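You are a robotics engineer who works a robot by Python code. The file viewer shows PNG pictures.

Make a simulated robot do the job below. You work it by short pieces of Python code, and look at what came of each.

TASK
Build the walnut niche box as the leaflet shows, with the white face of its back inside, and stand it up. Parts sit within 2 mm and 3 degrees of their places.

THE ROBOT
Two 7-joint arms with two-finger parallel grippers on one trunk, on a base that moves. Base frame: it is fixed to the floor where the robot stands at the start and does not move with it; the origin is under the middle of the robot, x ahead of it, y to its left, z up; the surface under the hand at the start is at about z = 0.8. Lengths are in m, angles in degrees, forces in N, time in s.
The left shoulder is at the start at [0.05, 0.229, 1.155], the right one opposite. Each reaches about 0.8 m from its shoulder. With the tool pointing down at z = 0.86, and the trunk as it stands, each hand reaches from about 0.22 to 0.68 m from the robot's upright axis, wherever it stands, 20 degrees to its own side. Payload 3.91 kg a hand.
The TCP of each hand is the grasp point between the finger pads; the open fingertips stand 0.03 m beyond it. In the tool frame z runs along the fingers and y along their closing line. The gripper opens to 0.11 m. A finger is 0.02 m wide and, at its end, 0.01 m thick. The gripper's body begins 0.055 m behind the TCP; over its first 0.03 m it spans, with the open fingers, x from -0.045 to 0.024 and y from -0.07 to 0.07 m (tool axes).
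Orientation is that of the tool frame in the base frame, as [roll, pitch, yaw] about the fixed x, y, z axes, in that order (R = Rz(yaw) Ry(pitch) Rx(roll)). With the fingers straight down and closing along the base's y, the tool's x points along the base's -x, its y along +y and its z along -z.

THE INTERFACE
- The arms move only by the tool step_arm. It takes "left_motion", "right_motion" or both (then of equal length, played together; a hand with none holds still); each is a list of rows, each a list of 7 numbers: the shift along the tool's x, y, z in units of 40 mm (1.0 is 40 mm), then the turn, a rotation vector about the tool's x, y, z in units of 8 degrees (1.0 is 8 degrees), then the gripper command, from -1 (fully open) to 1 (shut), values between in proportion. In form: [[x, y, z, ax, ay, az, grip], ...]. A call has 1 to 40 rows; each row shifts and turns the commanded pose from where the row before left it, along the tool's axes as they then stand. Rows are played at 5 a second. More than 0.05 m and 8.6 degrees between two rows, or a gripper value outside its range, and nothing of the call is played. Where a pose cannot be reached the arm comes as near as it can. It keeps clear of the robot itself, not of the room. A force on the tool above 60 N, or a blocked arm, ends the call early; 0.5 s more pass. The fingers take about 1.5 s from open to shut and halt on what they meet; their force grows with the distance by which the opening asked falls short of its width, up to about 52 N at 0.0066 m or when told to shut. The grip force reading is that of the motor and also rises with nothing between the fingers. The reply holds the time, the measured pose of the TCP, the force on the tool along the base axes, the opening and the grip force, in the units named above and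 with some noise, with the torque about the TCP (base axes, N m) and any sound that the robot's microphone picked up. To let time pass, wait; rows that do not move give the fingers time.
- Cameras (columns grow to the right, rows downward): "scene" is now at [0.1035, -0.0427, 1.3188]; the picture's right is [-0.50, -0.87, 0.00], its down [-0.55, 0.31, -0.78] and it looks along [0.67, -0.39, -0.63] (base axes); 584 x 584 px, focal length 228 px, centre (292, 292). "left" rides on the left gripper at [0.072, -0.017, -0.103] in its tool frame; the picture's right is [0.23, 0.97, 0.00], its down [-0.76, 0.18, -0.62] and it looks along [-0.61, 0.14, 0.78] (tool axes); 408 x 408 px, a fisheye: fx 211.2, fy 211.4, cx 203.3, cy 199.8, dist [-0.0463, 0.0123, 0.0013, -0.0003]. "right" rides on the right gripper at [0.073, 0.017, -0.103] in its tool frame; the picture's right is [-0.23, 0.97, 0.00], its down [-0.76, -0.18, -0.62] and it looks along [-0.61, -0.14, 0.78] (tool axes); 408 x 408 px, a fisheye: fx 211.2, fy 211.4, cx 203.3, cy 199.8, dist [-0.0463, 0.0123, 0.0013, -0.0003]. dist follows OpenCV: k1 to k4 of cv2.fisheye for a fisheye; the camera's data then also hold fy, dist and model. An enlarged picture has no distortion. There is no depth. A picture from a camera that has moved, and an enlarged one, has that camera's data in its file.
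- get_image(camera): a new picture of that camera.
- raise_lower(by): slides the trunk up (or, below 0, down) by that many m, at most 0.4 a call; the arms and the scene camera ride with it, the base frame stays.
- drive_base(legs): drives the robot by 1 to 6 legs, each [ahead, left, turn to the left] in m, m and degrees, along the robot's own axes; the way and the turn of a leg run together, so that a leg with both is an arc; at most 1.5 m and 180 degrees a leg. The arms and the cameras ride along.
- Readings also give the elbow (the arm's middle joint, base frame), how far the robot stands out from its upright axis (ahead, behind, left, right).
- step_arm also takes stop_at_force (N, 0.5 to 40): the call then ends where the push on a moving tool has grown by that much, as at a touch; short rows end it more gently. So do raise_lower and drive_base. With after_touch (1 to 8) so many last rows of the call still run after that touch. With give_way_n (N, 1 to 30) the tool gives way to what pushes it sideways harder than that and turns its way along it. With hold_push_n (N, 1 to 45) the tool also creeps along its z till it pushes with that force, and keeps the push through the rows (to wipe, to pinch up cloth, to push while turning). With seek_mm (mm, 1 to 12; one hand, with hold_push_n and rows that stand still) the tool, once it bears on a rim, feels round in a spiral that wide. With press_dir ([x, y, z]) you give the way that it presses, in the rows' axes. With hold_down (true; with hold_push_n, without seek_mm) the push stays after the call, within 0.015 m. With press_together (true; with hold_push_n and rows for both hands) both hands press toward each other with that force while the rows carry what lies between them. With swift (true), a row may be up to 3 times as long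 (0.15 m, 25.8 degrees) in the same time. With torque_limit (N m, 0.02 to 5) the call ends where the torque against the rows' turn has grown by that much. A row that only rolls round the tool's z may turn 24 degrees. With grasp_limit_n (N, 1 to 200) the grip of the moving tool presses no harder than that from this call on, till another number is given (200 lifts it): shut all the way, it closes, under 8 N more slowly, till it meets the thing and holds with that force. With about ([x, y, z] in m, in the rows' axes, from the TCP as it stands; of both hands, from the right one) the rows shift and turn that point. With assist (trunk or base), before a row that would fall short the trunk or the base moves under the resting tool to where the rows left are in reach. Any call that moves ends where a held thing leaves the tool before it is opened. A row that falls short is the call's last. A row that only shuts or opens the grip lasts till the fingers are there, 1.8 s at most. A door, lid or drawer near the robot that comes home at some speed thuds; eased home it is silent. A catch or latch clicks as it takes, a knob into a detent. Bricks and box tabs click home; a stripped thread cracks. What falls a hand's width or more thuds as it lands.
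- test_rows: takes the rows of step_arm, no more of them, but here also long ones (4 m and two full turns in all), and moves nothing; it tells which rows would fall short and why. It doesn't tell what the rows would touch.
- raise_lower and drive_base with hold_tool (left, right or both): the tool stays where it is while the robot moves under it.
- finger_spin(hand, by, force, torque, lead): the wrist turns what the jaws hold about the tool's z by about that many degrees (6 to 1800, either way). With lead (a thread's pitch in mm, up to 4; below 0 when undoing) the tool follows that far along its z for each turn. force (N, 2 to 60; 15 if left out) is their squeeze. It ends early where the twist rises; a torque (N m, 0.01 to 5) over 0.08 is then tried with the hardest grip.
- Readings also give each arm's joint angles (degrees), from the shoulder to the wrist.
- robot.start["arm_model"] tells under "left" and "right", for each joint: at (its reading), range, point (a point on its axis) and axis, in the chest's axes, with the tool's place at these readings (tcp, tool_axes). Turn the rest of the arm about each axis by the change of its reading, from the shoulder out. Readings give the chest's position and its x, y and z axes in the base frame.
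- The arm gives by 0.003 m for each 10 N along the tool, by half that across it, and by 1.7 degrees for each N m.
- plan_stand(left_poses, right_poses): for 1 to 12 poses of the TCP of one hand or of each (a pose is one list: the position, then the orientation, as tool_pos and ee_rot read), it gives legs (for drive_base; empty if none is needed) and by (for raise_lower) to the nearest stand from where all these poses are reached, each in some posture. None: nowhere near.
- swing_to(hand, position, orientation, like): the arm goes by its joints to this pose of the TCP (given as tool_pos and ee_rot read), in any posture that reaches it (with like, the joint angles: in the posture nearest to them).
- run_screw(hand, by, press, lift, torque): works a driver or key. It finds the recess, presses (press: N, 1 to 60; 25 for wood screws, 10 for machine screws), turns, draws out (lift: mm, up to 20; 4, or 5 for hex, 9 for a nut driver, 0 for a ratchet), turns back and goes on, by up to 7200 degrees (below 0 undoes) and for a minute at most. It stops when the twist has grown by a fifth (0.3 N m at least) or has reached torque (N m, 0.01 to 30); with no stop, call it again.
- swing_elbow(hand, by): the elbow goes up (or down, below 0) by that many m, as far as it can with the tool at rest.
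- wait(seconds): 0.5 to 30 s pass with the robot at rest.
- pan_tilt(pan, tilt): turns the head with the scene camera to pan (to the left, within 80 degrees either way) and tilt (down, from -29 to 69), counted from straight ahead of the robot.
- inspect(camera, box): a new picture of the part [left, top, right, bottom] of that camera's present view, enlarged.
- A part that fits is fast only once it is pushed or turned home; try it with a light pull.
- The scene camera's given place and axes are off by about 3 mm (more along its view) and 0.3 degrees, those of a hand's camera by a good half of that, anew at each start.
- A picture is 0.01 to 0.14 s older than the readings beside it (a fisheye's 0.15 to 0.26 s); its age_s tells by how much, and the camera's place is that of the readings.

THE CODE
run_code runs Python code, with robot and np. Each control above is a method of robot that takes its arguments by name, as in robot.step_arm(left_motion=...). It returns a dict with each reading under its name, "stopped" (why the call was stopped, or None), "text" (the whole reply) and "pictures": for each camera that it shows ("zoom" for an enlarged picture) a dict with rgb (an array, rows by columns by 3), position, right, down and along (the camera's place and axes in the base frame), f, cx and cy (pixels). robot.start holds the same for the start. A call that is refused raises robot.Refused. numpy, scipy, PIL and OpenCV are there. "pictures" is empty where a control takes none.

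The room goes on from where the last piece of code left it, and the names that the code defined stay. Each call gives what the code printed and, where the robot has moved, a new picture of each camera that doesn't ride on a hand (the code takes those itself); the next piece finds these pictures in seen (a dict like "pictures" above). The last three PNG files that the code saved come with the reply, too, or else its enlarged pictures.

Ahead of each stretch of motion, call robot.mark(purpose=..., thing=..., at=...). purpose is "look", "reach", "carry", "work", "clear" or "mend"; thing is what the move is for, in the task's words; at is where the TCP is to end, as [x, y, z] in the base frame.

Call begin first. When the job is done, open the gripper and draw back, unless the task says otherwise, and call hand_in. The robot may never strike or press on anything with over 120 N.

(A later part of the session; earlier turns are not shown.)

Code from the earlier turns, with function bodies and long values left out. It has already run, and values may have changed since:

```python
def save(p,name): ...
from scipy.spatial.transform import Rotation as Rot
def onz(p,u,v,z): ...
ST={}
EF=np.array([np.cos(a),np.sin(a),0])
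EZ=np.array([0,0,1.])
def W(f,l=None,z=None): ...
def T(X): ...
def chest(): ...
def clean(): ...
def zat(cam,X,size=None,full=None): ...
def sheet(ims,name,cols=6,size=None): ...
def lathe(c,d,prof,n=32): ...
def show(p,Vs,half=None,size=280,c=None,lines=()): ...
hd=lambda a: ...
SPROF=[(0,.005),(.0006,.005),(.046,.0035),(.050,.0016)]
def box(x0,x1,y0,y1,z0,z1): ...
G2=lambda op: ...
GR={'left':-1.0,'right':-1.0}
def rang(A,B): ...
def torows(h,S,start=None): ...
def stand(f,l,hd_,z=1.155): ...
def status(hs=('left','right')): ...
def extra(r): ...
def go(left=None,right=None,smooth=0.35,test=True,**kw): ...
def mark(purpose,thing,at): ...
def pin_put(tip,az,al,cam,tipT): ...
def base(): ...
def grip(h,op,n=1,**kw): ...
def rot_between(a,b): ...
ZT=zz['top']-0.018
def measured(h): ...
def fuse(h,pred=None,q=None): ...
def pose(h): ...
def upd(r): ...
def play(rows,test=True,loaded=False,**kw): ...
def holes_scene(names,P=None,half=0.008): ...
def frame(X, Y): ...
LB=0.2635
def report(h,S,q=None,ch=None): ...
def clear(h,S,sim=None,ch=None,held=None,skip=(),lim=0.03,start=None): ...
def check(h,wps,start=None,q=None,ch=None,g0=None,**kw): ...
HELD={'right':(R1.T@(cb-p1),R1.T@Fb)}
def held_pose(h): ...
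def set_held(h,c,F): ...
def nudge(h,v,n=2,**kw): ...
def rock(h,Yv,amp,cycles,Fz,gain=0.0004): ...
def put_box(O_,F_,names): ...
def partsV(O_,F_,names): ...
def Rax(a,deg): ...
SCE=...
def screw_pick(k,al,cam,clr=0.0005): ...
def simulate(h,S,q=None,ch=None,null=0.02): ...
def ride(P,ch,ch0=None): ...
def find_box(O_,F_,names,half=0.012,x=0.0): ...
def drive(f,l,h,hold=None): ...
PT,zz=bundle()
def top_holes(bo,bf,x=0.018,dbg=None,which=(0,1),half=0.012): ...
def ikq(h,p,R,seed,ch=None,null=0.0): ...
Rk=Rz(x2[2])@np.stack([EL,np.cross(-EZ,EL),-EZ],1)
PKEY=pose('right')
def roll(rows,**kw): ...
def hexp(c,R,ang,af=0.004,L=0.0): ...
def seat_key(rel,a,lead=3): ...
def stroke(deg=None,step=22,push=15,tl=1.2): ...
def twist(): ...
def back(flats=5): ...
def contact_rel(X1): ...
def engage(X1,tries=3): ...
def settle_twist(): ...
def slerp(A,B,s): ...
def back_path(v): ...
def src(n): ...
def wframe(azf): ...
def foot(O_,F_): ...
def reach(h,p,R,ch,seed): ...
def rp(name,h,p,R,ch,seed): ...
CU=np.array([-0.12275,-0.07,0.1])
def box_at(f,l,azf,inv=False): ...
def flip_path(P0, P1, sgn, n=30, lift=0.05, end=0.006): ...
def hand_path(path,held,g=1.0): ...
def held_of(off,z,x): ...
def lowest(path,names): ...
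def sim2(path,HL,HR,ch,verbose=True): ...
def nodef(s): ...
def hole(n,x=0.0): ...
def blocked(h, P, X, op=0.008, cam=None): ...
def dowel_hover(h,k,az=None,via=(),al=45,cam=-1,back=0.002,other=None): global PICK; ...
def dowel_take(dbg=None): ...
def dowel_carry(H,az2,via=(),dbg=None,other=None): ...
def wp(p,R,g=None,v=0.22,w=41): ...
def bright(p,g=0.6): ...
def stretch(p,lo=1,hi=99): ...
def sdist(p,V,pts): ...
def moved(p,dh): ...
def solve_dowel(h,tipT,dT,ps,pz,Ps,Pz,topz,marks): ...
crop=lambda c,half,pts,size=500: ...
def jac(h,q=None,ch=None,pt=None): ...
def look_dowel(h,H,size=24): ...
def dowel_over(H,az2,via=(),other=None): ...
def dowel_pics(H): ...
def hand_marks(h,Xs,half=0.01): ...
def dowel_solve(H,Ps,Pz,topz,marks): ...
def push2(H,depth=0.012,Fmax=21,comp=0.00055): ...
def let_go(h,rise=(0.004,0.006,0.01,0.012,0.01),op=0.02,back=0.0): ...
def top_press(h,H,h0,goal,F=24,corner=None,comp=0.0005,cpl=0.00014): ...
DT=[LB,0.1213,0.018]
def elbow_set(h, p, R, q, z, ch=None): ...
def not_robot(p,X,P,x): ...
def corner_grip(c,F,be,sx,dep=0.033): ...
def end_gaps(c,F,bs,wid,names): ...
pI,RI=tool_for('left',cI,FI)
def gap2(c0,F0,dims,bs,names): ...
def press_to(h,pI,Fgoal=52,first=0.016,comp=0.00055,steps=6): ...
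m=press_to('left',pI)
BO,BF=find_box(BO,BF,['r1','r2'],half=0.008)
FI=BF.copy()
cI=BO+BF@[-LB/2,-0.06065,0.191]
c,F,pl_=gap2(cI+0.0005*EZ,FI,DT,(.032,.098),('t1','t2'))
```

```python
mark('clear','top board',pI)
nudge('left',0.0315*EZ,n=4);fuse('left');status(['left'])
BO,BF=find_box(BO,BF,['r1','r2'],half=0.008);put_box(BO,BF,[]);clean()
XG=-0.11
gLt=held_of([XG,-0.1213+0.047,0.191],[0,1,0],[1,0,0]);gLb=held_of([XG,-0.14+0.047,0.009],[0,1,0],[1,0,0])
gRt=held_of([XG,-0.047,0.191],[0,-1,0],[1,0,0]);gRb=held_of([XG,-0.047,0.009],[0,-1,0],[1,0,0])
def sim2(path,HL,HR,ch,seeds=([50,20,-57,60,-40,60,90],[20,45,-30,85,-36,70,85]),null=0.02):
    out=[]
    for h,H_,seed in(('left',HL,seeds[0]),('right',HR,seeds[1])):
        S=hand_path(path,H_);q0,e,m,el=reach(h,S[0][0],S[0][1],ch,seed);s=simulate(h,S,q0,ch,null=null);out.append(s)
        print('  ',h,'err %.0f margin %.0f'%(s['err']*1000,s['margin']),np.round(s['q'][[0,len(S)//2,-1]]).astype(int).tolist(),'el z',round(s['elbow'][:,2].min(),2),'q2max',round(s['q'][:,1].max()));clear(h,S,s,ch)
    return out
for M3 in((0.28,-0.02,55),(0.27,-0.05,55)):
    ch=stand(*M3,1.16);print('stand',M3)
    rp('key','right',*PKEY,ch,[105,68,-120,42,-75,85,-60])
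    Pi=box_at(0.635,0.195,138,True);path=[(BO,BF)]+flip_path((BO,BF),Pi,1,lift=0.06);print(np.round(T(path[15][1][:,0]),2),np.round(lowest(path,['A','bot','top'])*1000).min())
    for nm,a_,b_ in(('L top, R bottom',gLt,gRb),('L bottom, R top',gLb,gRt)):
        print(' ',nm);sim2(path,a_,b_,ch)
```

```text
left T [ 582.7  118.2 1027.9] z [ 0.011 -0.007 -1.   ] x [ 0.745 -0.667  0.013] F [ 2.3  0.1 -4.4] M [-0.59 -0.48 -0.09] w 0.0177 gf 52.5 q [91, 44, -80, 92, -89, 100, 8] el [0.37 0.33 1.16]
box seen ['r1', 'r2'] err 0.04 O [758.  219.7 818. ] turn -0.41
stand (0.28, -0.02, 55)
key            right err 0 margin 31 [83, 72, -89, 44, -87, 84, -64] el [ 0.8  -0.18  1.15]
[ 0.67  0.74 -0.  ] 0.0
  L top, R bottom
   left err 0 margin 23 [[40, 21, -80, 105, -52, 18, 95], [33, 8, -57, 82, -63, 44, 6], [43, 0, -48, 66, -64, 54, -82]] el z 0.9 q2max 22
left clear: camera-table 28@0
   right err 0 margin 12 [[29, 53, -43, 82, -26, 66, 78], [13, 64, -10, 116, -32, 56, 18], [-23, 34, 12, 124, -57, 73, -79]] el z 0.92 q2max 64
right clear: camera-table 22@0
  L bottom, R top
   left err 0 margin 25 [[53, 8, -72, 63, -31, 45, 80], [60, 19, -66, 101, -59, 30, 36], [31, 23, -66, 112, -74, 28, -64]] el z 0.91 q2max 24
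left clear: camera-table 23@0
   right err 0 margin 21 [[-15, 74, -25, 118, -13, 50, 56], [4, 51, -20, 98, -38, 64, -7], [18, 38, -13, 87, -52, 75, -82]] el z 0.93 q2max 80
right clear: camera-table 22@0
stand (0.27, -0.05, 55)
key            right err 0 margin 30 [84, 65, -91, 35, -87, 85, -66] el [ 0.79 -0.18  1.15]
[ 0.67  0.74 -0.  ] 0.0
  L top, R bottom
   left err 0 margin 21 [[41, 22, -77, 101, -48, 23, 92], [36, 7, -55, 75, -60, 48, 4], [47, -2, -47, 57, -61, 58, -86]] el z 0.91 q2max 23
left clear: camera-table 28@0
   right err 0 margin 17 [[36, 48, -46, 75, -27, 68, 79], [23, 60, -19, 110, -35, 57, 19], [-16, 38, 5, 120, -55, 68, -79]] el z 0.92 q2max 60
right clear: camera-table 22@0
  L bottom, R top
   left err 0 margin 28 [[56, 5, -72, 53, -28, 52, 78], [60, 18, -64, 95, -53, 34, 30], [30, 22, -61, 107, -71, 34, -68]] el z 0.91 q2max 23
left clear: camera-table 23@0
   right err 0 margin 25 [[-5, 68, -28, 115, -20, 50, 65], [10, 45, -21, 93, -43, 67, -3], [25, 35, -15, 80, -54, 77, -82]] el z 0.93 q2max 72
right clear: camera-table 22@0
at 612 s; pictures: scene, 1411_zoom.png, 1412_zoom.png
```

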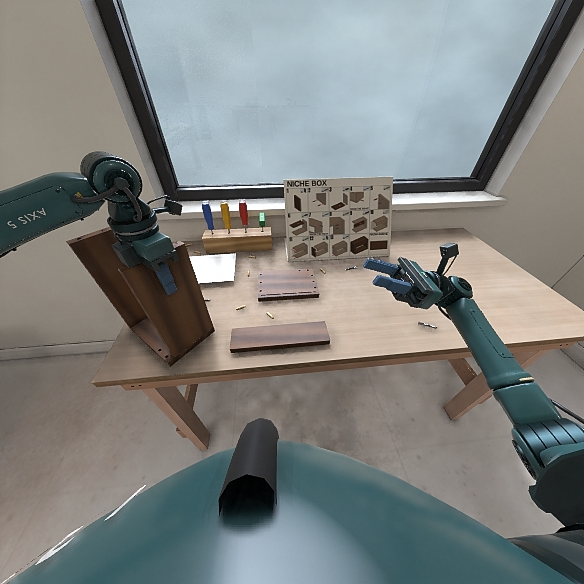

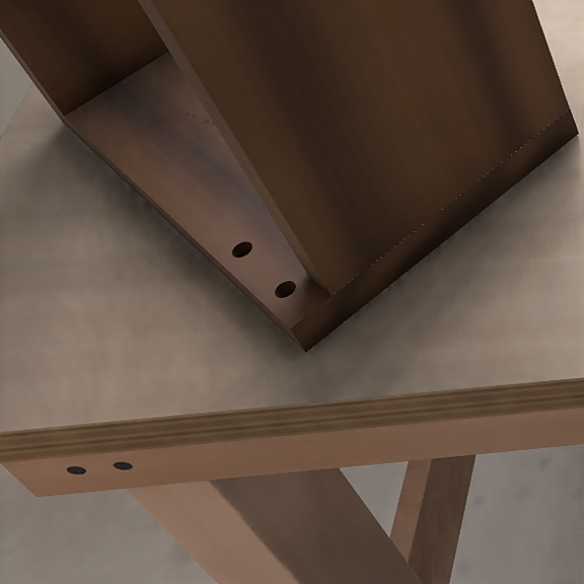

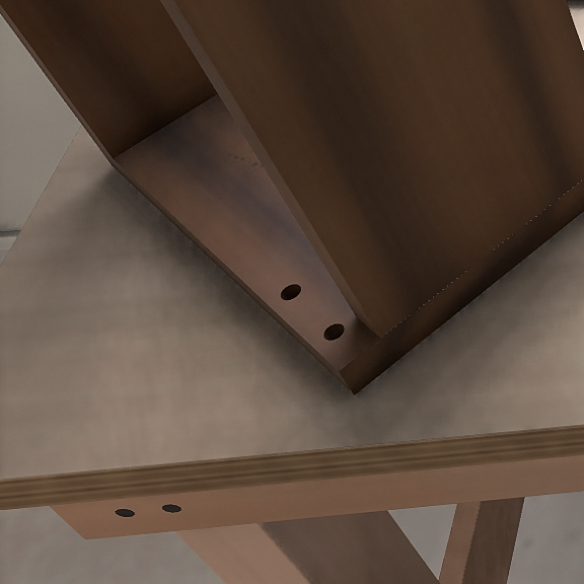

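```python
XG=-0.1228;M3=(0.272,-0.045,55);chM=stand(*M3,1.155);put_box(BO,BF,['A','bot','top'])
gLb=held_of([XG,-0.14+0.047,0.009],[0,1,0],[1,0,0]);gRt=held_of([XG,-0.047,0.191],[0,-1,0],[1,0,0])
def grasp_of(g,O_,F_): R=F_@g[1].T;return O_-R@g[0],R
pgl,Rgl=grasp_of(gLb,BO,BF);pgr,Rgr=grasp_of(gRt,BO,BF)
ch0=chest();p1,R1=pose('right');pa,Ra=ride((pgr-0.135*Rgr[:,2]+0.03*EZ,Rgr),ch0,chM);print(np.round(T(pa),3))
def rolled(R1,R2,sgn,s):
    # turn from R1 to R2, the roll about the tool's z taken in the given sense
    B=rot_between(R1[:,2],R2[:,2]);a=np.degrees(Rot.from_matrix((B@R1).T@R2).as_rotvec()[2])
    if a*sgn<0: a+=360*sgn
    return Rot.from_rotvec(Rot.from_matrix(B).as_rotvec()*s).as_matrix()@R1@Rax([0,0,1],a*s)
wr=[wp(p1+(pa-p1)*s,rolled(R1,Ra,-1,s),G2(0.045)) for s in(0.25,0.5,0.75,1)]
s=check('right',wr);print(np.round(s['q'][::4]).astype(int).tolist());qr=s['q'][-1]
s=check('right',[wp(pgr-0.085*Rgr[:,2],Rgr),wp(pgr,Rgr)],start=ride((pa,Ra),chM,ch0),q=qr,ch=chM,g0=G2(0.045));print(np.round(s['q'][::2]).astype(int).tolist(),np.round(T(s['elbow'][-1]),2));qr2=s['q'][-1]
p1,R1=pose('left');Y=BF[:,1];Rl1=Rax(BF[:,2],1)@R1
Rl1=rolled(R1,ride((pgl,Rgl),ch0,chM)[1],1,0.45)
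wl=[wp(p1+0.03*EZ-0.04*Y,R1,G2(0.045),v=0.12),wp(p1+0.04*EZ-0.105*Y,R1),wp(p1+0.04*EZ-0.14*Y,Rl1)]
s=check('left',wl,g0=G2(0.045));ql=s['q'][-1];Pl=ride((wl[-1]['p'],Rl1),chM,ch0);print(np.round(T(Pl[0]),3))
wl2=[wp(Pl[0]+(pgl-0.11*Y-Pl[0])*s_,rolled(Pl[1],Rgl,1,s_)) for s_ in(0.5,1)]+[wp(pgl,Rgl,v=0.12)]
s=check('left',wl2,start=Pl,q=ql,ch=chM,g0=G2(0.045));print(np.round(s['q'][::4]).astype(int).tolist());ql2=s['q'][-1]
(f0_,l0_),h0_=base()
for h,P_ in(('left',(wl[-1]['p'],Rl1)),('right',(pa,Ra))):
    S=[ride(P_,stand(f0_+(M3[0]-f0_)*t,l0_+(M3[1]-l0_)*t,h0_+(M3[2]-h0_)*t,ch0[0][2]),ch0)+(G2(0.045),) for t in np.linspace(0,1,20)];clear(h,S,lim=0.07)
put_box(BO,BF,[]);path=[(BO,BF)]+flip_path((BO,BF),Pi,1,lift=0.06)
for h,g,q_ in(('left',gLb,ql2),('right',gRt,qr2)):
    S=hand_path(path,g);s=report(h,S,q_,chM);clear(h,S,s,chM);print(np.round(s['q'][::6]).astype(int).tolist())
put_box(BO,BF,['A','bot','top'])
```

```text
[ 0.375 -0.408  0.973]
right n 24 err 0.0 margin 9 elbow z min 0.88 q end [-12, 27, 35, 107, 126, -105, -70]
right clear: all > 30
[[21, 34, -6, 83, 144, -86, 98], [15, 32, 4, 88, 137, -89, 72], [9, 29, 13, 94, 132, -94, 44], [3, 27, 21, 98, 129, -98, 13], [-2, 26, 27, 102, 127, -101, -18], [-8, 26, 33, 105, 126, -105, -51]]
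right n 6 err 0.0 margin 12 elbow z min 0.87 q end [-14, 21, 15, 118, 113, -86, -73]
right clear: upperarm-rail -7@4, body-xtop 8@5, forearm-rail 8@4, upperarm-table 11@4, finger-xtop 13@2, forearm-table 26@4
[[-13, 27, 34, 108, 126, -103, -71], [-15, 23, 25, 112, 120, -96, -74], [-14, 21, 17, 117, 114, -88, -73]] [ 0.55 -0.24  0.87]
left n 19 err 0.0 margin 13 elbow z min 1.16 q end [85, 79, -74, 102, -50, 87, -122]
left clear: body-xtop 5@0, finger-xtop 12@0
[0.244 0.456 1.066]
left n 24 err 395.5 margin 0 elbow z min 0.9 q end [36, -12, -21, 59, -89, 73, -172]
left clear: body-xbot 8@23, finger-xbot 13@19
[[84, 79, -74, 102, -50, 86, -124], [76, 72, -73, 104, -46, 70, -152], [37, 41, -24, 98, -70, 84, -170], [30, 13, -10, 92, -89, 90, -172], [31, 0, -11, 75, -89, 85, -172], [35, -8, -16, 63, -89, 78, -172]]
left clear: finger-xtop 37@0
right clear: camera-B 50@16, finger-xtop 60@19, camera-table 68@5, camera-rail 69@12
left n 31 err 776.4 margin 0 elbow z min 0.88 q end [21, 16, -51, 107, -80, 43, -65]
left clear: all > 30
[[36, -12, -21, 59, -89, 73, -172], [41, -10, -24, 73, -89, 70, -172], [40, -4, -30, 90, -90, 65, -172], [37, 7, -42, 109, -90, 52, -172], [30, 15, -49, 115, -89, 44, -23], [21, 16, -51, 107, -80, 43, -65]]
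right n 31 err 356.5 margin 0 elbow z min 0.86 q end [25, 6, 21, 81, 91, -105, -172]
right clear: upperarm-rail -20@17, forearm-rail -5@17, upperarm-table -2@17, forearm-table 13@17, upperarm-apron 23@17
[[-15, 22, 14, 118, 114, -85, -73], [-12, 24, 15, 121, 115, -83, -89], [-5, 21, 11, 106, 111, -87, -141], [15, 5, 22, 90, 93, -105, -172], [26, 6, 22, 85, 91, -106, -172], [25, 6, 21, 81, 91, -105, -172]]
at 612 s; pictures: none, as the robot has not moved
```

```python
gRt=held_of([XG,-0.047,0.191],[0,-1,0],[-1,0,0]);pgr,Rgr=grasp_of(gRt,BO,BF)
p1,R1=pose('right');pa,Ra=ride((pgr-0.135*Rgr[:,2]+0.03*EZ,Rgr),ch0,chM)
wr=[wp(pa,Ra,G2(0.045))]
s=check('right',wr);qr=s['q'][-1];print(np.round(T(s['elbow'][-1]),2))
for ez in(None,0.95,0.98):
    q_=qr if ez is None else elbow_set('right',pa,Ra,qr,ez);print('elbow',ez,np.round(q_))
    put_box(BO,BF,['A','bot','top'])
    s=check('right',[wp(pgr-0.085*Rgr[:,2],Rgr),wp(pgr,Rgr)],start=ride((pa,Ra),chM,ch0),q=q_,ch=chM,g0=G2(0.045));print(np.round(s['q'][::2]).astype(int).tolist(),np.round(T(s['elbow'][-1]),2));qr2=s['q'][-1]
    put_box(BO,BF,[]);S=hand_path(path,gRt);s=report('right',S,qr2,chM);clear('right',S,s,chM);print(np.round(s['q'][::6]).astype(int).tolist())
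put_box(BO,BF,['A','bot','top'])
p1,R1=pose('left');Rl1=rolled(R1,ride((pgl,Rgl),ch0,chM)[1],-1,0.45)
wl=[wp(p1+0.03*EZ-0.04*Y,R1,G2(0.045),v=0.12),wp(p1+0.04*EZ-0.105*Y,R1),wp(p1+0.04*EZ-0.14*Y,Rl1)]
s=check('left',wl,g0=G2(0.045));ql=s['q'][-1];Pl=ride((wl[-1]['p'],Rl1),chM,ch0);print(np.round(T(Pl[0]),3))
wl2=[wp(Pl[0]+(pgl-0.11*Y-Pl[0])*s_,rolled(Pl[1],Rgl,-1,s_)) for s_ in(0.5,1)]+[wp(pgl,Rgl,v=0.12)]
s=check('left',wl2,start=Pl,q=ql,ch=chM,g0=G2(0.045));print(np.round(s['q'][::4]).astype(int).tolist());ql2=s['q'][-1]
put_box(BO,BF,[]);S=hand_path(path,gLb);s=report('left',S,ql2,chM);clear('left',S,s,chM);print(np.round(s['q'][::6]).astype(int).tolist());put_box(BO,BF,['A','bot','top'])
```

```text
right n 7 err 0.0 margin 19 elbow z min 0.92 q end [-26, 46, 26, 107, 140, -88, 95]
right clear: all > 30
[ 0.05 -0.55  0.96]
elbow None [-26.  46.  26. 107. 140. -88.  95.]
right n 6 err 0.0 margin 25 elbow z min 0.92 q end [-18, 38, 5, 118, 125, -70, 98]
right clear: body-xtop 8@5, finger-xtop 13@2
[[-25, 45, 25, 108, 139, -87, 95], [-23, 41, 16, 112, 133, -80, 94], [-19, 38, 7, 117, 126, -72, 97]] [ 0.61 -0.29  0.92]
right n 31 err 0.0 margin 22 elbow z min 0.88 q end [22, 24, -1, 80, 112, -87, -78]
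right clear: upperarm-rail -2@15, forearm-rail 13@15, upperarm-table 16@15
[[-18, 38, 5, 118, 125, -70, 98], [-15, 36, 9, 121, 123, -72, 85], [-6, 28, 5, 106, 117, -81, 36], [10, 24, 3, 90, 113, -86, -14], [22, 24, 1, 85, 112, -87, -52], [22, 24, -1, 80, 112, -87, -78]]
elbow 0.95 [-24.  44.  27. 107. 139. -89.  96.]
right n 6 err 0.0 margin 26 elbow z min 0.91 q end [-18, 36, 6, 118, 124, -71, 99]
right clear: body-xtop 8@5, finger-xtop 13@2
[[-24, 43, 26, 108, 138, -89, 96], [-22, 40, 17, 112, 132, -81, 95], [-18, 37, 8, 117, 125, -73, 98]] [ 0.61 -0.29  0.91]
right n 31 err 0.0 margin 22 elbow z min 0.88 q end [22, 24, 0, 80, 112, -87, -77]
right clear: upperarm-rail -2@15, forearm-rail 13@15, upperarm-table 16@15
[[-18, 37, 6, 118, 124, -71, 99], [-15, 35, 9, 121, 122, -73, 85], [-6, 27, 6, 106, 116, -81, 36], [10, 24, 3, 90, 113, -86, -13], [22, 24, 2, 85, 112, -87, -52], [22, 24, 0, 80, 112, -87, -77]]
elbow 0.98 [-28.  49.  25. 107. 144. -86.  91.]
right n 6 err 0.0 margin 22 elbow z min 0.93 q end [-18, 41, 3, 118, 128, -67, 96]
right clear: body-xtop 8@5, finger-xtop 13@2
[[-28, 48, 24, 108, 142, -85, 92], [-24, 45, 14, 112, 136, -77, 92], [-19, 42, 5, 117, 129, -69, 95]] [ 0.63 -0.3   0.93]
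right n 31 err 0.0 margin 22 elbow z min 0.88 q end [22, 25, -1, 80, 113, -86, -78]
right clear: upperarm-rail 1@15, forearm-rail 16@15, upperarm-table 19@15
[[-18, 41, 3, 118, 128, -67, 96], [-16, 38, 7, 121, 125, -70, 83], [-6, 29, 4, 106, 118, -79, 35], [10, 25, 2, 90, 114, -85, -14], [22, 25, 1, 85, 112, -86, -52], [22, 25, -1, 80, 113, -86, -78]]
left n 14 err 0.0 margin 12 elbow z min 1.16 q end [91, 79, -82, 102, -49, 87, 40]
left clear: body-xtop 5@0, finger-xtop 12@0
[0.244 0.456 1.066]
left n 17 err 0.0 margin 30 elbow z min 1.01 q end [62, 8, -84, 58, -13, 47, 73]
left clear: body-xbot 8@16, finger-xbot 13@12
[[91, 78, -82, 102, -48, 85, 42], [81, 62, -86, 98, -37, 64, 60], [69, 39, -85, 82, -21, 54, 70], [62, 18, -83, 64, -12, 51, 73], [62, 8, -84, 58, -13, 47, 73]]
left n 31 err 0.0 margin 29 elbow z min 0.91 q end [32, 23, -64, 107, -68, 32, -71]
left clear: all > 30
[[62, 8, -84, 58, -13, 47, 73], [69, 13, -80, 72, -18, 40, 66], [69, 19, -74, 89, -33, 31, 40], [63, 24, -72, 108, -54, 23, 9], [49, 26, -70, 115, -71, 23, -30], [32, 23, -64, 107, -68, 32, -71]]
at 612 s; pictures: none, as the robot has not moved
```

```python
path=[(BO,BF)]+flip_path((BO,BF),Pi,1,lift=0.08)
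for ez in(1.02,1.05,1.08):
    q_=elbow_set('right',pgr,Rgr,[-18,38,5,118,125,-70,98],ez-0.05,chM);print('elbow',ez-0.05,np.round(q_))
    put_box(BO,BF,[]);S=hand_path(path,gRt);s=report('right',S,q_,chM);clear('right',S,s,chM,lim=0.06);print(np.round(s['q'][::6]).astype(int).tolist())
put_box(BO,BF,['A','bot','top'])
```

```text
elbow 0.97 [-18.  53.  -4. 118. 139. -59.  87.]
right n 31 err 0.0 margin 20 elbow z min 0.89 q end [22, 25, -2, 80, 114, -86, -78]
right clear: upperarm-rail 14@15, upperarm-table 28@16, forearm-rail 29@15, camera-table 41@30, forearm-table 43@16, upperarm-B 45@22, forearm-B 47@17, upperarm-apron 53@16, body-table 56@13
[[-18, 52, -3, 118, 138, -59, 87], [-16, 48, 5, 123, 133, -62, 80], [-6, 35, 2, 109, 122, -74, 36], [11, 28, 0, 93, 116, -82, -11], [23, 26, 0, 87, 114, -85, -49], [22, 25, -2, 80, 114, -86, -78]]
elbow 1.0 [-16.  60. -10. 118. 148. -54.  79.]
right n 31 err 0.0 margin 17 elbow z min 0.89 q end [22, 26, -3, 80, 115, -85, -78]
right clear: upperarm-rail 23@16, upperarm-table 34@17, forearm-rail 38@16, camera-table 41@30, upperarm-B 45@21, forearm-table 49@17, forearm-B 49@17, body-table 56@13, upperarm-apron 59@17
[[-17, 60, -10, 118, 147, -55, 80], [-17, 54, 2, 123, 139, -58, 75], [-6, 38, -1, 109, 126, -71, 34], [11, 30, -2, 93, 118, -80, -12], [23, 28, -1, 87, 115, -84, -50], [22, 26, -3, 80, 115, -85, -78]]
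elbow 1.03 [-13.  67. -18. 118. 157. -51.  71.]
right n 31 err 0.0 margin 9 elbow z min 0.9 q end [22, 27, -4, 80, 115, -84, -79]
right clear: upperarm-rail 32@17, upperarm-table 39@18, camera-table 41@30, upperarm-B 45@21, forearm-rail 47@17, forearm-B 51@17, forearm-table 54@18, body-table 56@13
[[-13, 66, -17, 118, 155, -51, 72], [-17, 59, -1, 123, 144, -54, 70], [-5, 42, -3, 109, 129, -68, 32], [11, 32, -4, 93, 120, -79, -13], [23, 29, -2, 87, 116, -83, -50], [22, 27, -4, 80, 115, -84, -79]]
at 612 s; pictures: none, as the robot has not moved
```

```python
print(chest()[0][2],ST['trunk travel left (down, up)'])
chM=stand(*M3,1.235)
rp('key','right',*PKEY,chM,[83,72,-89,44,93,-84,116])
Hs=Pi[0]+Pi[1]@[0.018,-0.065,0.191]
for dz in(0.035,0.0):rp('drive','right',Hs+(0.1215+dz)*EZ,Rk,chM,[120,50,-100,100,110,-100,0])
put_box(BO,BF,[])
for ez in(0.99,1.03):
    q_=elbow_set('right',pgr,Rgr,ikq('right',pgr,Rgr,[-18,38,5,118,125,-70,98],chM),ez,chM);print('elbow',ez,np.round(q_))
    S=hand_path(path,gRt);s=report('right',S,q_,chM);clear('right',S,s,chM,lim=0.07);print(np.round(s['q'][::6]).astype(int).tolist())
S=hand_path(path,gLb);s=report('left',S,ikq('left',pgl,Rgl,ql2,chM),chM);clear('left',S,s,chM);print(np.round(s['q'][::6]).astype(int).tolist())
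put_box(BO,BF,['A','bot','top'])
p4=zat('scene',W(0.746,0.128,0.804),size=40);clean();save(p4,'a.png')
```

```text
1.1574 [-0.375, 0.128]
key            right err 0 margin 26 [68, 61, -75, 28, 89, -79, 111] el [ 0.79 -0.16  1.18]
drive          right err 0 margin 6 [116, 34, -94, 82, 110, -104, -166] el [ 0.76 -0.03  1.35]
drive          right err 0 margin 8 [112, 36, -94, 86, 107, -100, -164] el [ 0.76 -0.03  1.33]
elbow 0.99 [-17.  35.  -2. 105. 125. -73.  84.]
right n 31 err 0.0 margin 26 elbow z min 0.95 q end [21, 22, -4, 67, 112, -89, -92]
right clear: camera-table 41@30, body-table 56@13, camera-back 60@30, camera-apron 66@30
[[-17, 35, -2, 105, 125, -73, 84], [-17, 35, 3, 112, 123, -73, 73], [-6, 27, 1, 96, 117, -81, 25], [10, 23, -1, 80, 113, -86, -25], [20, 23, -1, 77, 112, -87, -62], [21, 22, -4, 67, 112, -89, -92]]
elbow 1.03 [-15.  49. -14. 105. 139. -63.  74.]
right n 31 err 0.0 margin 25 elbow z min 0.96 q end [21, 24, -5, 67, 114, -87, -92]
right clear: camera-table 41@30, body-table 56@13, camera-back 60@30, camera-apron 66@30
[[-15, 48, -14, 105, 138, -63, 75], [-16, 46, -5, 112, 133, -64, 66], [-6, 33, -5, 96, 123, -76, 22], [10, 27, -4, 80, 117, -84, -26], [20, 25, -4, 77, 115, -86, -63], [21, 24, -5, 67, 114, -87, -92]]
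left n 31 err 0.0 margin 23 elbow z min 0.96 q end [22, 18, -60, 95, -63, 40, -89]
left clear: all > 30
[[55, 0, -83, 39, -13, 57, 64], [63, 11, -80, 65, -19, 43, 59], [62, 17, -74, 85, -33, 34, 31], [53, 23, -71, 104, -53, 26, -2], [38, 24, -67, 110, -67, 28, -45], [22, 18, -60, 95, -63, 40, -89]]
at 612 s; pictures: a.png
```

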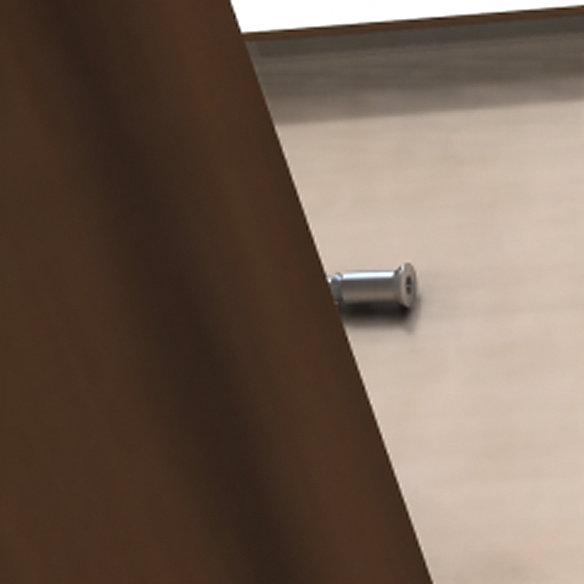

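```python
M3=(0.276,-0.045,55)
p1,R1=pose('left');mark('clear','top board',p1+0.11*EZ)
grip('left',0.045);r=upd(robot.raise_lower(by=0.078));extra(r);fuse('left');fuse('right');status()
BO,BF=find_box(BO,BF,['r1','r2'],half=0.008);put_box(BO,BF,['A','bot','top']);clean()
ch0=chest();chM=stand(*M3,ch0[0][2]);Y=BF[:,1]
pgl,Rgl=grasp_of(gLb,BO,BF);pgr,Rgr=grasp_of(gRt,BO,BF)
pa,Ra=ride((pgr-0.135*Rgr[:,2]+0.04*EZ,Rgr),ch0,chM);wr=[wp(pa,Ra,G2(0.045),v=0.15)]
p1,R1=pose('left');Rl1=rolled(R1,ride((pgl,Rgl),ch0,chM)[1],-1,0.45)
wl=[wp(p1+0.025*EZ-0.02*Y,R1,v=0.12),wp(p1+0.025*EZ-0.13*Y,Rl1)]
s=check('left',wl);s=check('right',wr);print(np.round(T(s['elbow'][-1]),2))
s=check('right',[wp(pgr-0.085*Rgr[:,2],Rgr),wp(pgr,Rgr)],start=ride((pa,Ra),chM,ch0),q=s['q'][-1],ch=chM,g0=G2(0.045));print(np.round(T(s['elbow'][-1]),2))
(f0_,l0_),h0_=base()
for h,P_ in(('left',(wl[-1]['p'],Rl1)),('right',(pa,Ra))):
    S=[ride(P_,stand(f0_+(M3[0]-f0_)*t,l0_+(M3[1]-l0_)*t,h0_+(M3[2]-h0_)*t,ch0[0][2]),ch0)+(G2(0.045),) for t in np.linspace(0,1,20)];clear(h,S,lim=0.07)
```

```text
left T [ 582.8  118.3 1104.4] z [ 0.003  0.001 -1.   ] x [ 0.745 -0.667  0.001] F [0.5 0.3 0.4] M [ 0.02  0.03 -0.01] w 0.0449 gf 0.0 q [92, 43, -82, 92, -88, 99, 7] el [0.37 0.33 1.25]
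right T [ 540.5 -326.  1114.6] z [-0.002  0.938  0.348] x [-0.005 -0.348  0.938] F [ 0.4  0.1 -0.6] M [-0.    0.03  0.04] w 0.0449 gf 0.1 q [22, 34, -7, 83, 145, -85, 101] el [ 0.24 -0.5   1.  ]
box seen ['r1', 'r2'] err 0.01 O [757.4 219.3 818. ] turn -0.01
left n 12 err 0.0 margin 15 elbow z min 1.23 q end [88, 78, -81, 101, -50, 85, 39]
left clear: finger-xtop 13@0
right n 10 err 0.0 margin 20 elbow z min 1.0 q end [-24, 43, 18, 99, 136, -90, 85]
right clear: all > 30
[ 0.06 -0.54  1.02]
right n 6 err 0.0 margin 26 elbow z min 0.98 q end [-18, 33, 0, 106, 122, -74, 86]
right clear: body-xtop 8@5, finger-xtop 13@2
[ 0.6  -0.28  0.98]
left clear: finger-xtop 53@0
right clear: finger-xtop 60@19
at 614 s; pictures: scene, 1421_zoom.png, 1422_zoom.png
```

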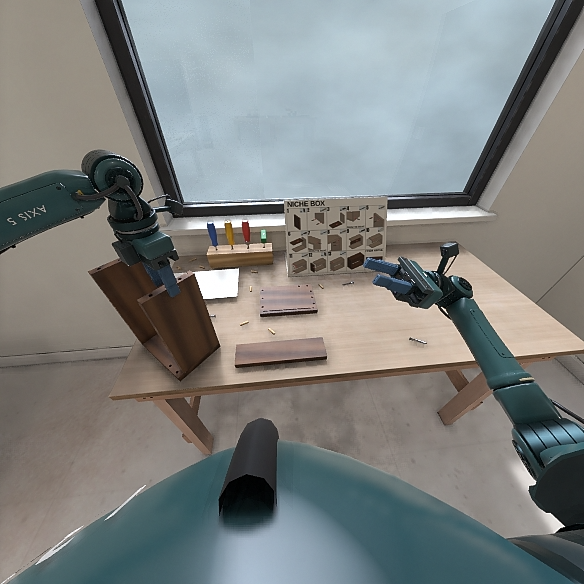

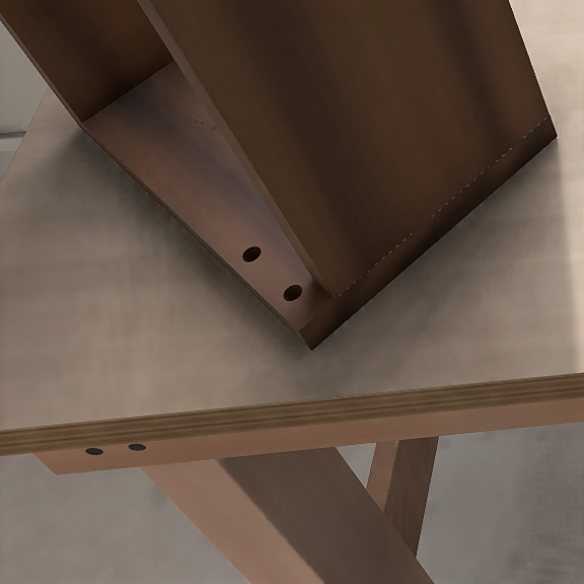

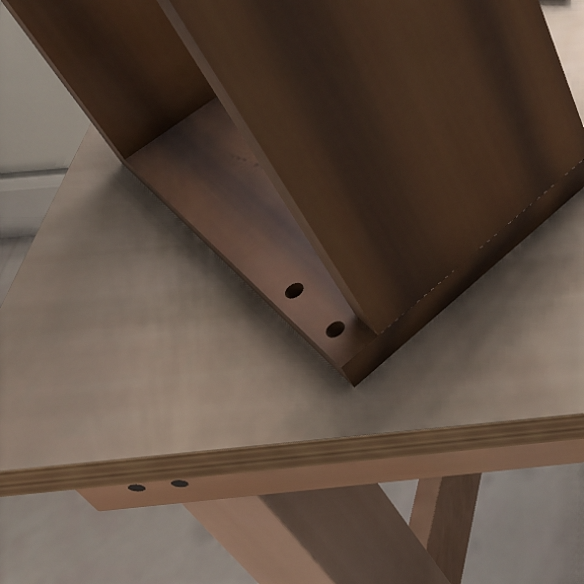

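```python
mark('reach','side with top and bottom',pgl)
go(left=wl,right=wr)
drive(*M3);upd(robot.pan_tilt(pan=-20,tilt=48));status()
o=holes_scene([n for n in PT if n[0]=='B']);print({n:np.round(T(o[n]-PT[n])*1000,1).tolist() for n in o})
ps=zat('scene',BO+BF@CU,size=230);clean();sheet([show(ps,partsV(BO,BF,['A','bot','top']),half=292,size=700,c=(292,292))],'a.png')
```

```text
base [ 0.2765 -0.0492] 54.1 out [0.503, 0.295, 0.588, 0.535]
left T [ 262.3  456.8 1130. ] z [ 0.477 -0.442 -0.76 ] x [ 0.422  0.873 -0.244] F [-0.2  0.6 -0.9] M [ 0.01 -0.02 -0.02] w 0.0449 gf 0.1 q [82, 77, -72, 101, -52, 87, 41] el [-0.07  0.37  1.23]
right T [693.   10.4 979.7] z [-0.733  0.68  -0.003] x [-0.003  0.001  1.   ] F [ 0.6 -0.2 -1. ] M [-0.01 -0.02  0.04] w 0.0449 gf 0.1 q [-26, 45, 17, 99, 138, -88, 83] el [ 0.63 -0.33  1.03]
{'Bb1': [0.5, -0.1, 0.0], 'Bbs': [0.5, -0.2, 0.0]}
at 621 s; pictures: scene, a.png
```

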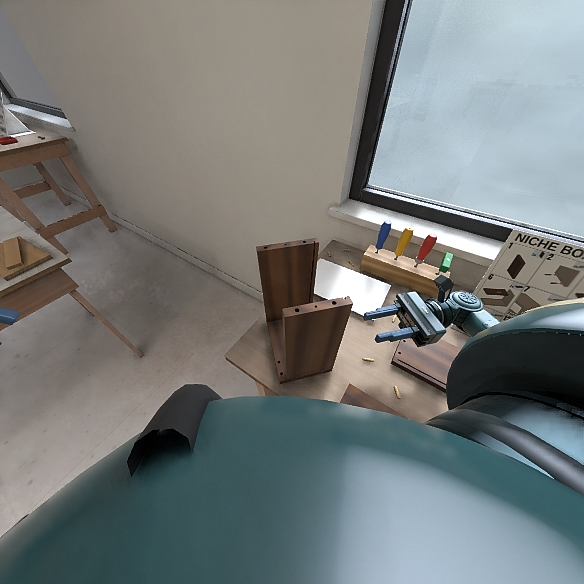

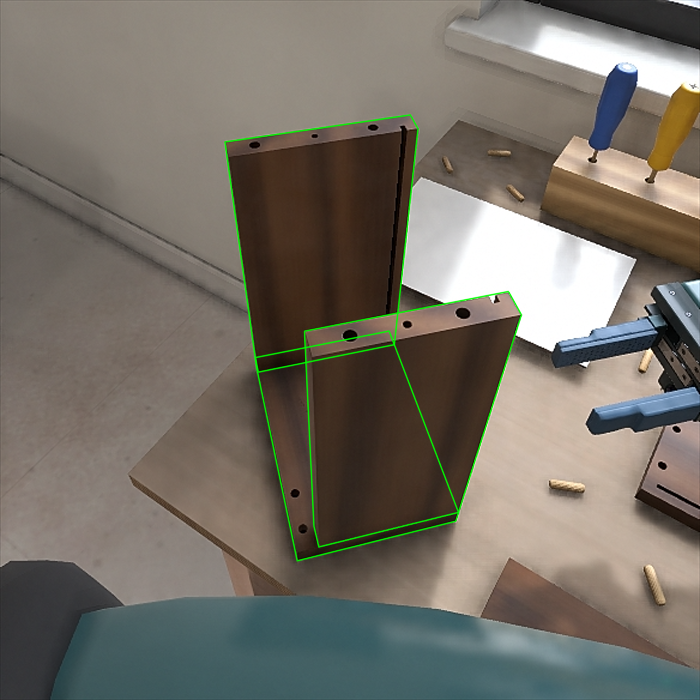

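```python
BO,BF=find_box(BO,BF,['b1','b2','t1','t2'],half=0.008,x=-LB);put_box(BO,BF,['A','bot','top']);clean();Y=BF[:,1]
pgl,Rgl=grasp_of(gLb,BO,BF);pgr,Rgr=grasp_of(gRt,BO,BF);Pl=pose('left')
wl2=[wp(Pl[0]+(pgl-0.11*Y-Pl[0])*s_,rolled(Pl[1],Rgl,-1,s_)) for s_ in(0.5,1)]+[wp(pgl-0.08*Y,Rgl,v=0.12),wp(pgl,Rgl,v=0.1)]
p1,R1=pose('right');wr2=[wp(pgr+0.09*Y,Rgr,v=0.025),wp(pgr,Rgr,v=0.08)]
check('left',wl2,lim=0.02);check('right',wr2,lim=0.02)
mark('reach','side with top and bottom',pgl)
go(left=wl2,right=wr2);status()
put_box(BO,BF,[]);Pi=box_at(0.632,0.198,138,True);print(foot(*Pi))
set_held('left',BO,BF);set_held('right',BO,BF)
path=flip_path((BO,BF),Pi,1,n=40,lift=0.07,end=0.008);rows={}
for h in('left','right'):
    S=hand_path(path,HELD[h]);s=report(h,S);clear(h,S,s,lim=0.05);rows[h]=torows(h,S)
print(np.round(lowest(path,['A','bot','top'])*1000));print(robot.test_rows(left_motion=rows['left'],right_motion=rows['right'])['text'])
```

```text
box seen ['b1', 'b2', 't1', 't2'] err 0.23 O [757.7 219.3 818. ] turn 0.05
left n 18 err 0.0 margin 25 elbow z min 1.05 q end [54, 2, -78, 42, -19, 57, 66]
left clear: body-xbot 8@17, finger-xbot 13@17
right n 20 err 0.0 margin 26 elbow z min 0.98 q end [-16, 34, -3, 105, 123, -73, 85]
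right clear: body-xtop 8@19, finger-xtop 13@15
left T [682.7 274.7 940.2] z [ 0.747 -0.665  0.001] x [ 0.004  0.004 -1.   ] F [ 0.8  0.6 -0.4] M [ 0.02 -0.01 -0.03] w 0.0449 gf 0.0 q [53, 2, -77, 42, -20, 57, 66] el [0.27 0.32 1.05]
right T [595.  109.2 941. ] z [-0.746  0.666 -0.002] x [-0.003 -0.001  1.   ] F [ 0.2 -0.   0.3] M [-0.    0.01  0.01] w 0.0449 gf 0.1 q [-16, 35, -3, 105, 124, -73, 85] el [ 0.61 -0.28  0.98]
[[0.617, 0.077], [0.513, 0.171], [0.647, 0.319], [0.751, 0.225]]
left n 40 err 0.0 margin 26 elbow z min 0.96 q end [21, 20, -57, 97, -64, 41, -88]
left clear: camera-table 47@0
right n 40 err 0.0 margin 29 elbow z min 0.95 q end [22, 23, -7, 67, 114, -86, -92]
right clear: camera-table 43@39, body-table 48@16
[ 13.  25.  35.  40.  43.  45.  46.  45.  42.  41.  40.  41.  44.  49.  56.  64.  74.  86. 100. 115. 100.  87.  75.  66.  58.  51.  47.  45.  44.  45.  47.
  49.  51.  51.  49.  46.  42.  32.  20.   8.]
every row is in reach
at 626 s; pictures: scene, 1446_zoom.png, 1447_zoom.png, 1448_zoom.png
```

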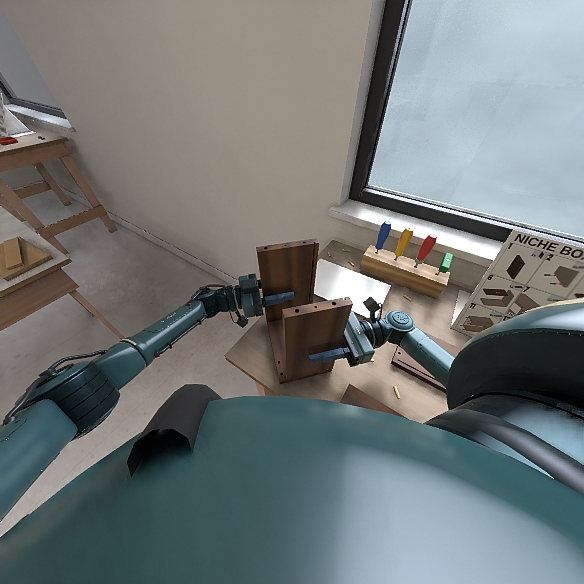

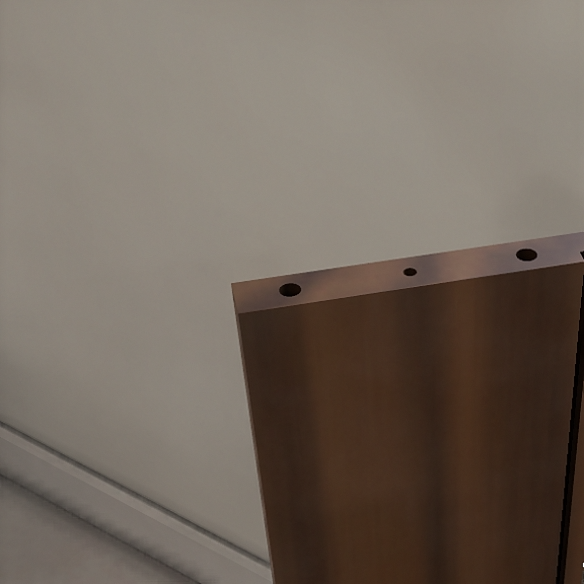

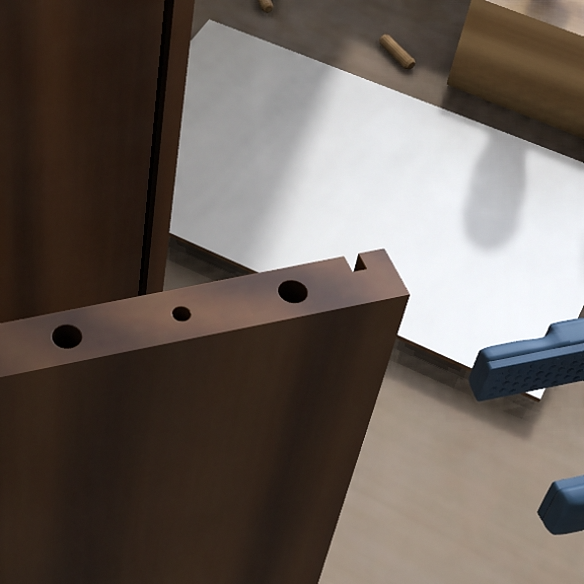

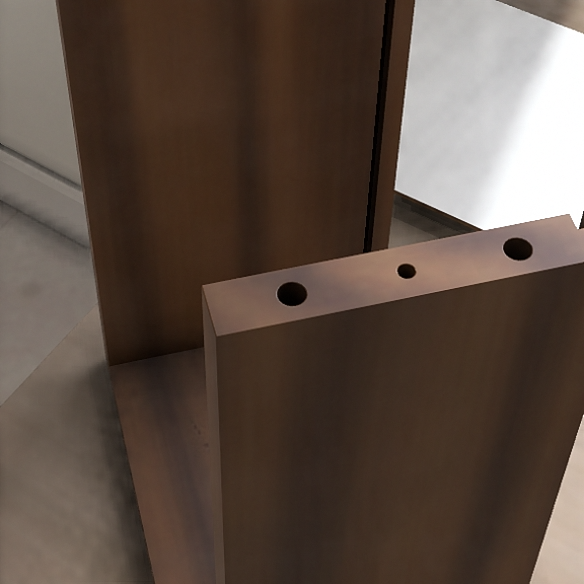

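```python
play({h:[[0,0,0,0,0,0,1.0]] for h in('left','right')},test=False,grasp_limit_n=200);status();clean()
assert all(0.016<ST[h+'_grip_width']<0.019 and np.linalg.norm(ST[h+'_force'])<10 for h in('left','right'))
mark('carry','side with top and bottom',hand_path(path,HELD['left'])[-1][0])
play(rows);upd(robot.wait(seconds=0.5));status()
bo,bf=held_pose('left');bo2,bf2=held_pose('right');print(np.round(T(bo-bo2)*1000,1),rang(bf,bf2))
ps=zat('scene',bo+bf@CU,size=230);clean();sheet([show(ps,partsV(bo,bf,['A','bot','top']),half=292,size=700,c=(292,292))],'a.png')
```

```text
left T [682.7 274.7 940.2] z [ 0.747 -0.665  0.001] x [ 0.004  0.004 -1.   ] F [-0.2 -0.2 -0.9] M [-0.02 -0.01 -0.03] w 0.0177 gf 52.1 q [53, 2, -77, 42, -20, 56, 66] el [0.27 0.33 1.05]
right T [595.  109.2 941. ] z [-0.746  0.666 -0.002] x [-0.003 -0.001  1.   ] F [-1.6 -1.5  0. ] M [-0.04  0.05  0.01] w 0.0178 gf 51.9 q [-16, 35, -3, 105, 124, -73, 85] el [ 0.61 -0.28  0.98]
left T [554.5 146.4 949.8] z [ 0.74  -0.673 -0.   ] x [-0.007 -0.007  1.   ] F [-0.8  1.4 -3.6] M [ 0.2  -0.21  0.06] w 0.0177 gf 52.1 q [20, 19, -56, 97, -66, 42, -87] el [0.11 0.26 0.95]
right T [710.4 250.5 948.9] z [-0.74   0.673  0.003] x [ 0.004  0.009 -1.   ] F [-0.2 -0.6 -8. ] M [ 0.16 -0.18  0.08] w 0.0178 gf 52.2 q [22, 15, 5, 68, 103, -93, -90] el [ 0.63 -0.09  0.96]
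[-0.4  0.6  1.4] 0.17364535136126746
at 636 s; pictures: scene, a.png
```

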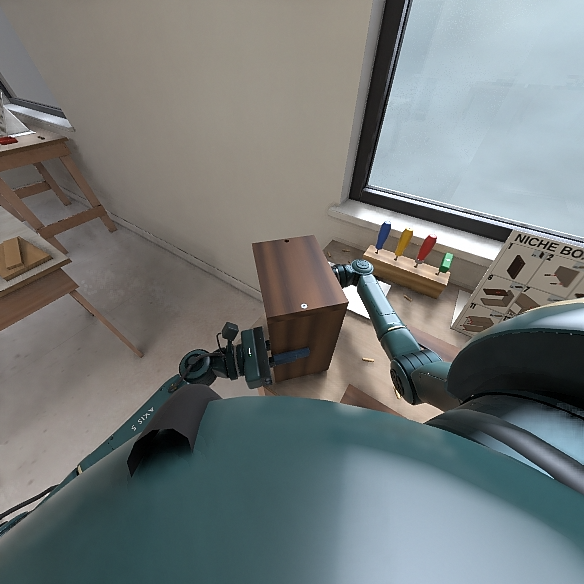

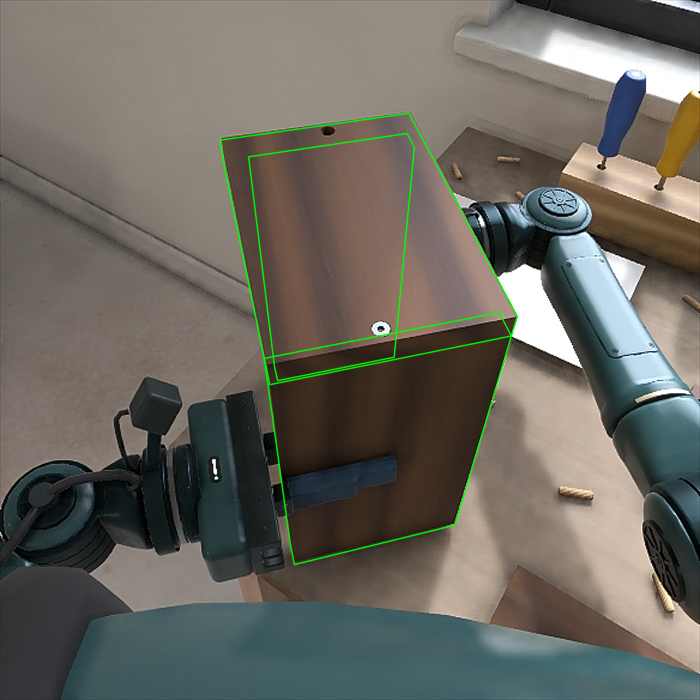

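```python
def both(v,n=3,**kw):
    return play({h:[list(map(float,pose(h)[1].T@v/n/0.04))+[0,0,0,GR[h]]]*n for h in('left','right')},test=False,loaded=True,**kw)
both(-0.0095*EZ);print([np.round(T(ST[h+'_force']),1) for h in('left','right')])
for i in range(2):
    fz=sum(T(ST[h+'_force'])[2] for h in('left','right'))
    if fz<-3: both(EZ*max(-0.003,fz*0.00022),n=2);print([np.round(T(ST[h+'_force']),1) for h in('left','right')])
mark('clear','side with top and bottom',pose('right')[0]-0.1*pose('right')[1][:,2])
grip('right',0.04);fuse('right');status()
bo,bf=held_pose('left');bo[2]=ZT+LB;bf=frame(EZ,bf[:,1]);dbg=[];TH=top_holes(bo,bf,dbg=dbg,which=(1,));H=TH[0]
print(np.round(T(bo),4));clean();sheet(dbg,'a.png',size=400)
```

```text
[array([ 0.4, -0. , -2.8]), array([-0.1,  1. , -5.4])]
[array([ 3.9, -0.3,  4.1]), array([0.4, 1.3, 1. ])]
left T [554.5 146.4 938.5] z [ 0.74  -0.673 -0.   ] x [-0.007 -0.007  1.   ] F [ 3.2 -0.3  3.1] M [ 0.07 -0.06 -0.04] w 0.0177 gf 51.4 q [19, 18, -55, 95, -65, 43, -89] el [0.12 0.26 0.95]
right T [710.9 249.7 939.1] z [-0.738  0.675  0.002] x [-0.001  0.002 -1.   ] F [-0.2  0.4  0.2] M [ 0.02 -0.04  0.01] w 0.0398 gf 0.0 q [22, 15, 4, 65, 102, -94, -91] el [ 0.63 -0.08  0.96]
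[ 699.2  262.5 1081.5] [ 2.3 -0.   0. ] 5.41 0.03
[0.617  0.0772 1.0635]
at 639 s; pictures: scene, a.png
```

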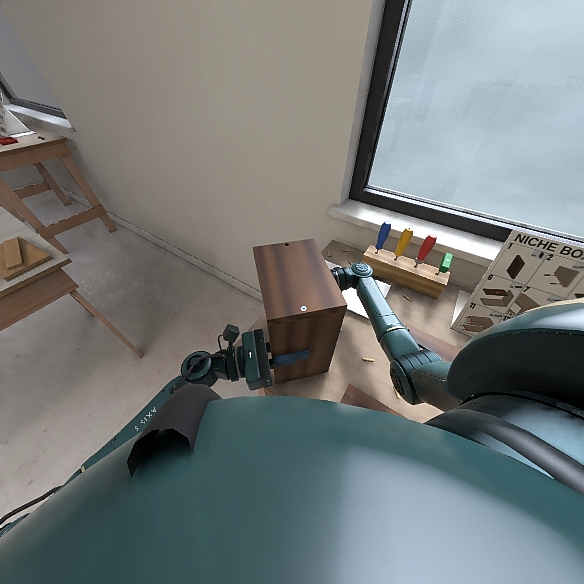

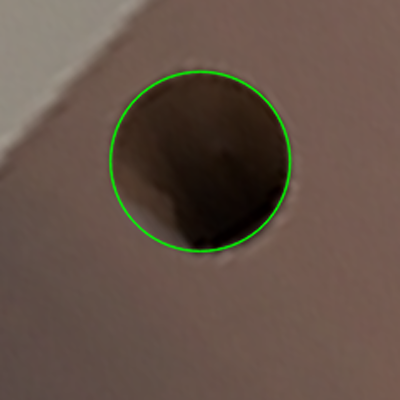

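```python
bo=H-bf@[0.018,-0.065,0.191];put_box(bo,bf,['A','bot','top'])
a=onz(p4,407,286,ZT+0.005);print(T(a));SCE[4]=(a,a+hd(84.7)*0.05-0.0015*EZ)
ps_,Rs_,tipS,dS=screw_pick(4,30,-1);p1,R1=pose('right')
wr=[wp(p1-0.095*R1[:,2],R1,v=0.15),wp(ps_+0.075*EZ+0.02*EF,Rs_,G2(0.03)),wp(ps_+0.014*EZ,Rs_,v=0.12)]
s=check('right',wr+[wp(ps_,Rs_)],lim=0.05);print(np.round(s['q'][::3]).astype(int).tolist());q_=s['q'][-1]
for az2 in(110,135):
    p2,R2=pin_put(H+0.009*EZ,az2,30,-1,tipS);pm_=W(0.80,0.10,1.02)
    for sg in(1,):
        w=[wp(ps_+0.06*EZ,Rs_,v=0.12),wp(pm_,rolled(Rs_,R2,sg,0.35)),wp(p2+W(0.06,-0.07,0.02),rolled(Rs_,R2,sg,0.8)),wp(p2+0.02*EZ,R2),wp(p2,R2)]
        s=check('right',w,start=(ps_,Rs_),q=q_,g0=1,lim=0.04,held=[box(-.004,.004,-.004,.004,-.004,.004)+tipS-0.004*dS],skip=('table',));print(np.round(s['q'][::4]).astype(int).tolist(),blocked('right',(p2,R2),H))
```

```text
[0.747  0.1045 0.805 ]
right n 18 err 0.0 margin 16 elbow z min 0.96 q end [-9, 43, -9, 112, 45, -62, -11]
right clear: finger-table 0@17, finger-xtop 9@2, body-xtop 16@0, finger-apron 25@17, camera-back 31@2, camera-table 33@2, body-xbot 44@17
[[22, 17, 4, 65, 104, -94, -91], [23, 25, 5, 59, 109, -99, -94], [9, 32, 6, 82, 103, -82, -77], [-3, 40, 6, 101, 86, -67, -51], [-7, 47, 1, 115, 61, -68, -18], [-8, 45, -6, 115, 48, -66, -9]]
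right n 25 err 0.0 margin 10 elbow z min 1.01 q end [31, 43, -10, 117, 81, -73, 162]
right clear: held-xA 8@24, held-xtop 26@24, held-apron 31@0, finger-apron 33@0, finger-xA 34@24
[[-9, 44, -9, 113, 46, -63, -10], [-6, 48, 0, 120, 57, -73, 4], [-2, 49, 11, 118, 71, -80, 30], [9, 51, 11, 116, 81, -85, 63], [21, 52, 6, 115, 88, -85, 101], [31, 50, -2, 115, 88, -80, 139], [31, 43, -10, 117, 81, -73, 162]] 0.05527120738426914
right n 23 err 0.0 margin 22 elbow z min 1.01 q end [45, 45, -23, 96, 106, -82, 133]
right clear: held-xA 8@22, held-xtop 26@22, held-apron 31@0, finger-apron 33@0, finger-xA 34@22
[[-9, 44, -9, 113, 46, -63, -10], [-5, 49, 0, 119, 59, -75, 3], [4, 52, 9, 113, 79, -85, 27], [22, 55, 0, 105, 93, -92, 61], [39, 54, -9, 98, 103, -93, 96], [47, 47, -20, 96, 106, -85, 130]] 0.09033004107929256
at 639 s; pictures: none, as the robot has not moved
```

```python
mark('reach','screw',ps_)
go(right=wr);upd(robot.wait(seconds=0.5));status(['right'])
a,b=SCE[4];d=(b-a)/np.linalg.norm(b-a);pz=zat('right',(a+b)/2,size=110);ps=zat('scene',(a+b)/2,size=48)
clean();sheet([show(q,[lathe(a,d,SPROF)],half=q['rgb'].shape[0]/2,size=600,c=[q['rgb'].shape[0]/2]*2) for q in(pz,ps)],'a.png')
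```

```text
right T [746.5 105.6 844.8] z [ 0.045  0.498 -0.866] x [-0.081 -0.862 -0.5  ] F [ 0.2 -0.2 -0.5] M [ 0.03 -0.04  0.02] w 0.0311 gf 0.0 q [-10, 31, 1, 114, 42, -72, -20] el [ 0.6  -0.26  0.97]
at 643 s; pictures: scene, a.png
```

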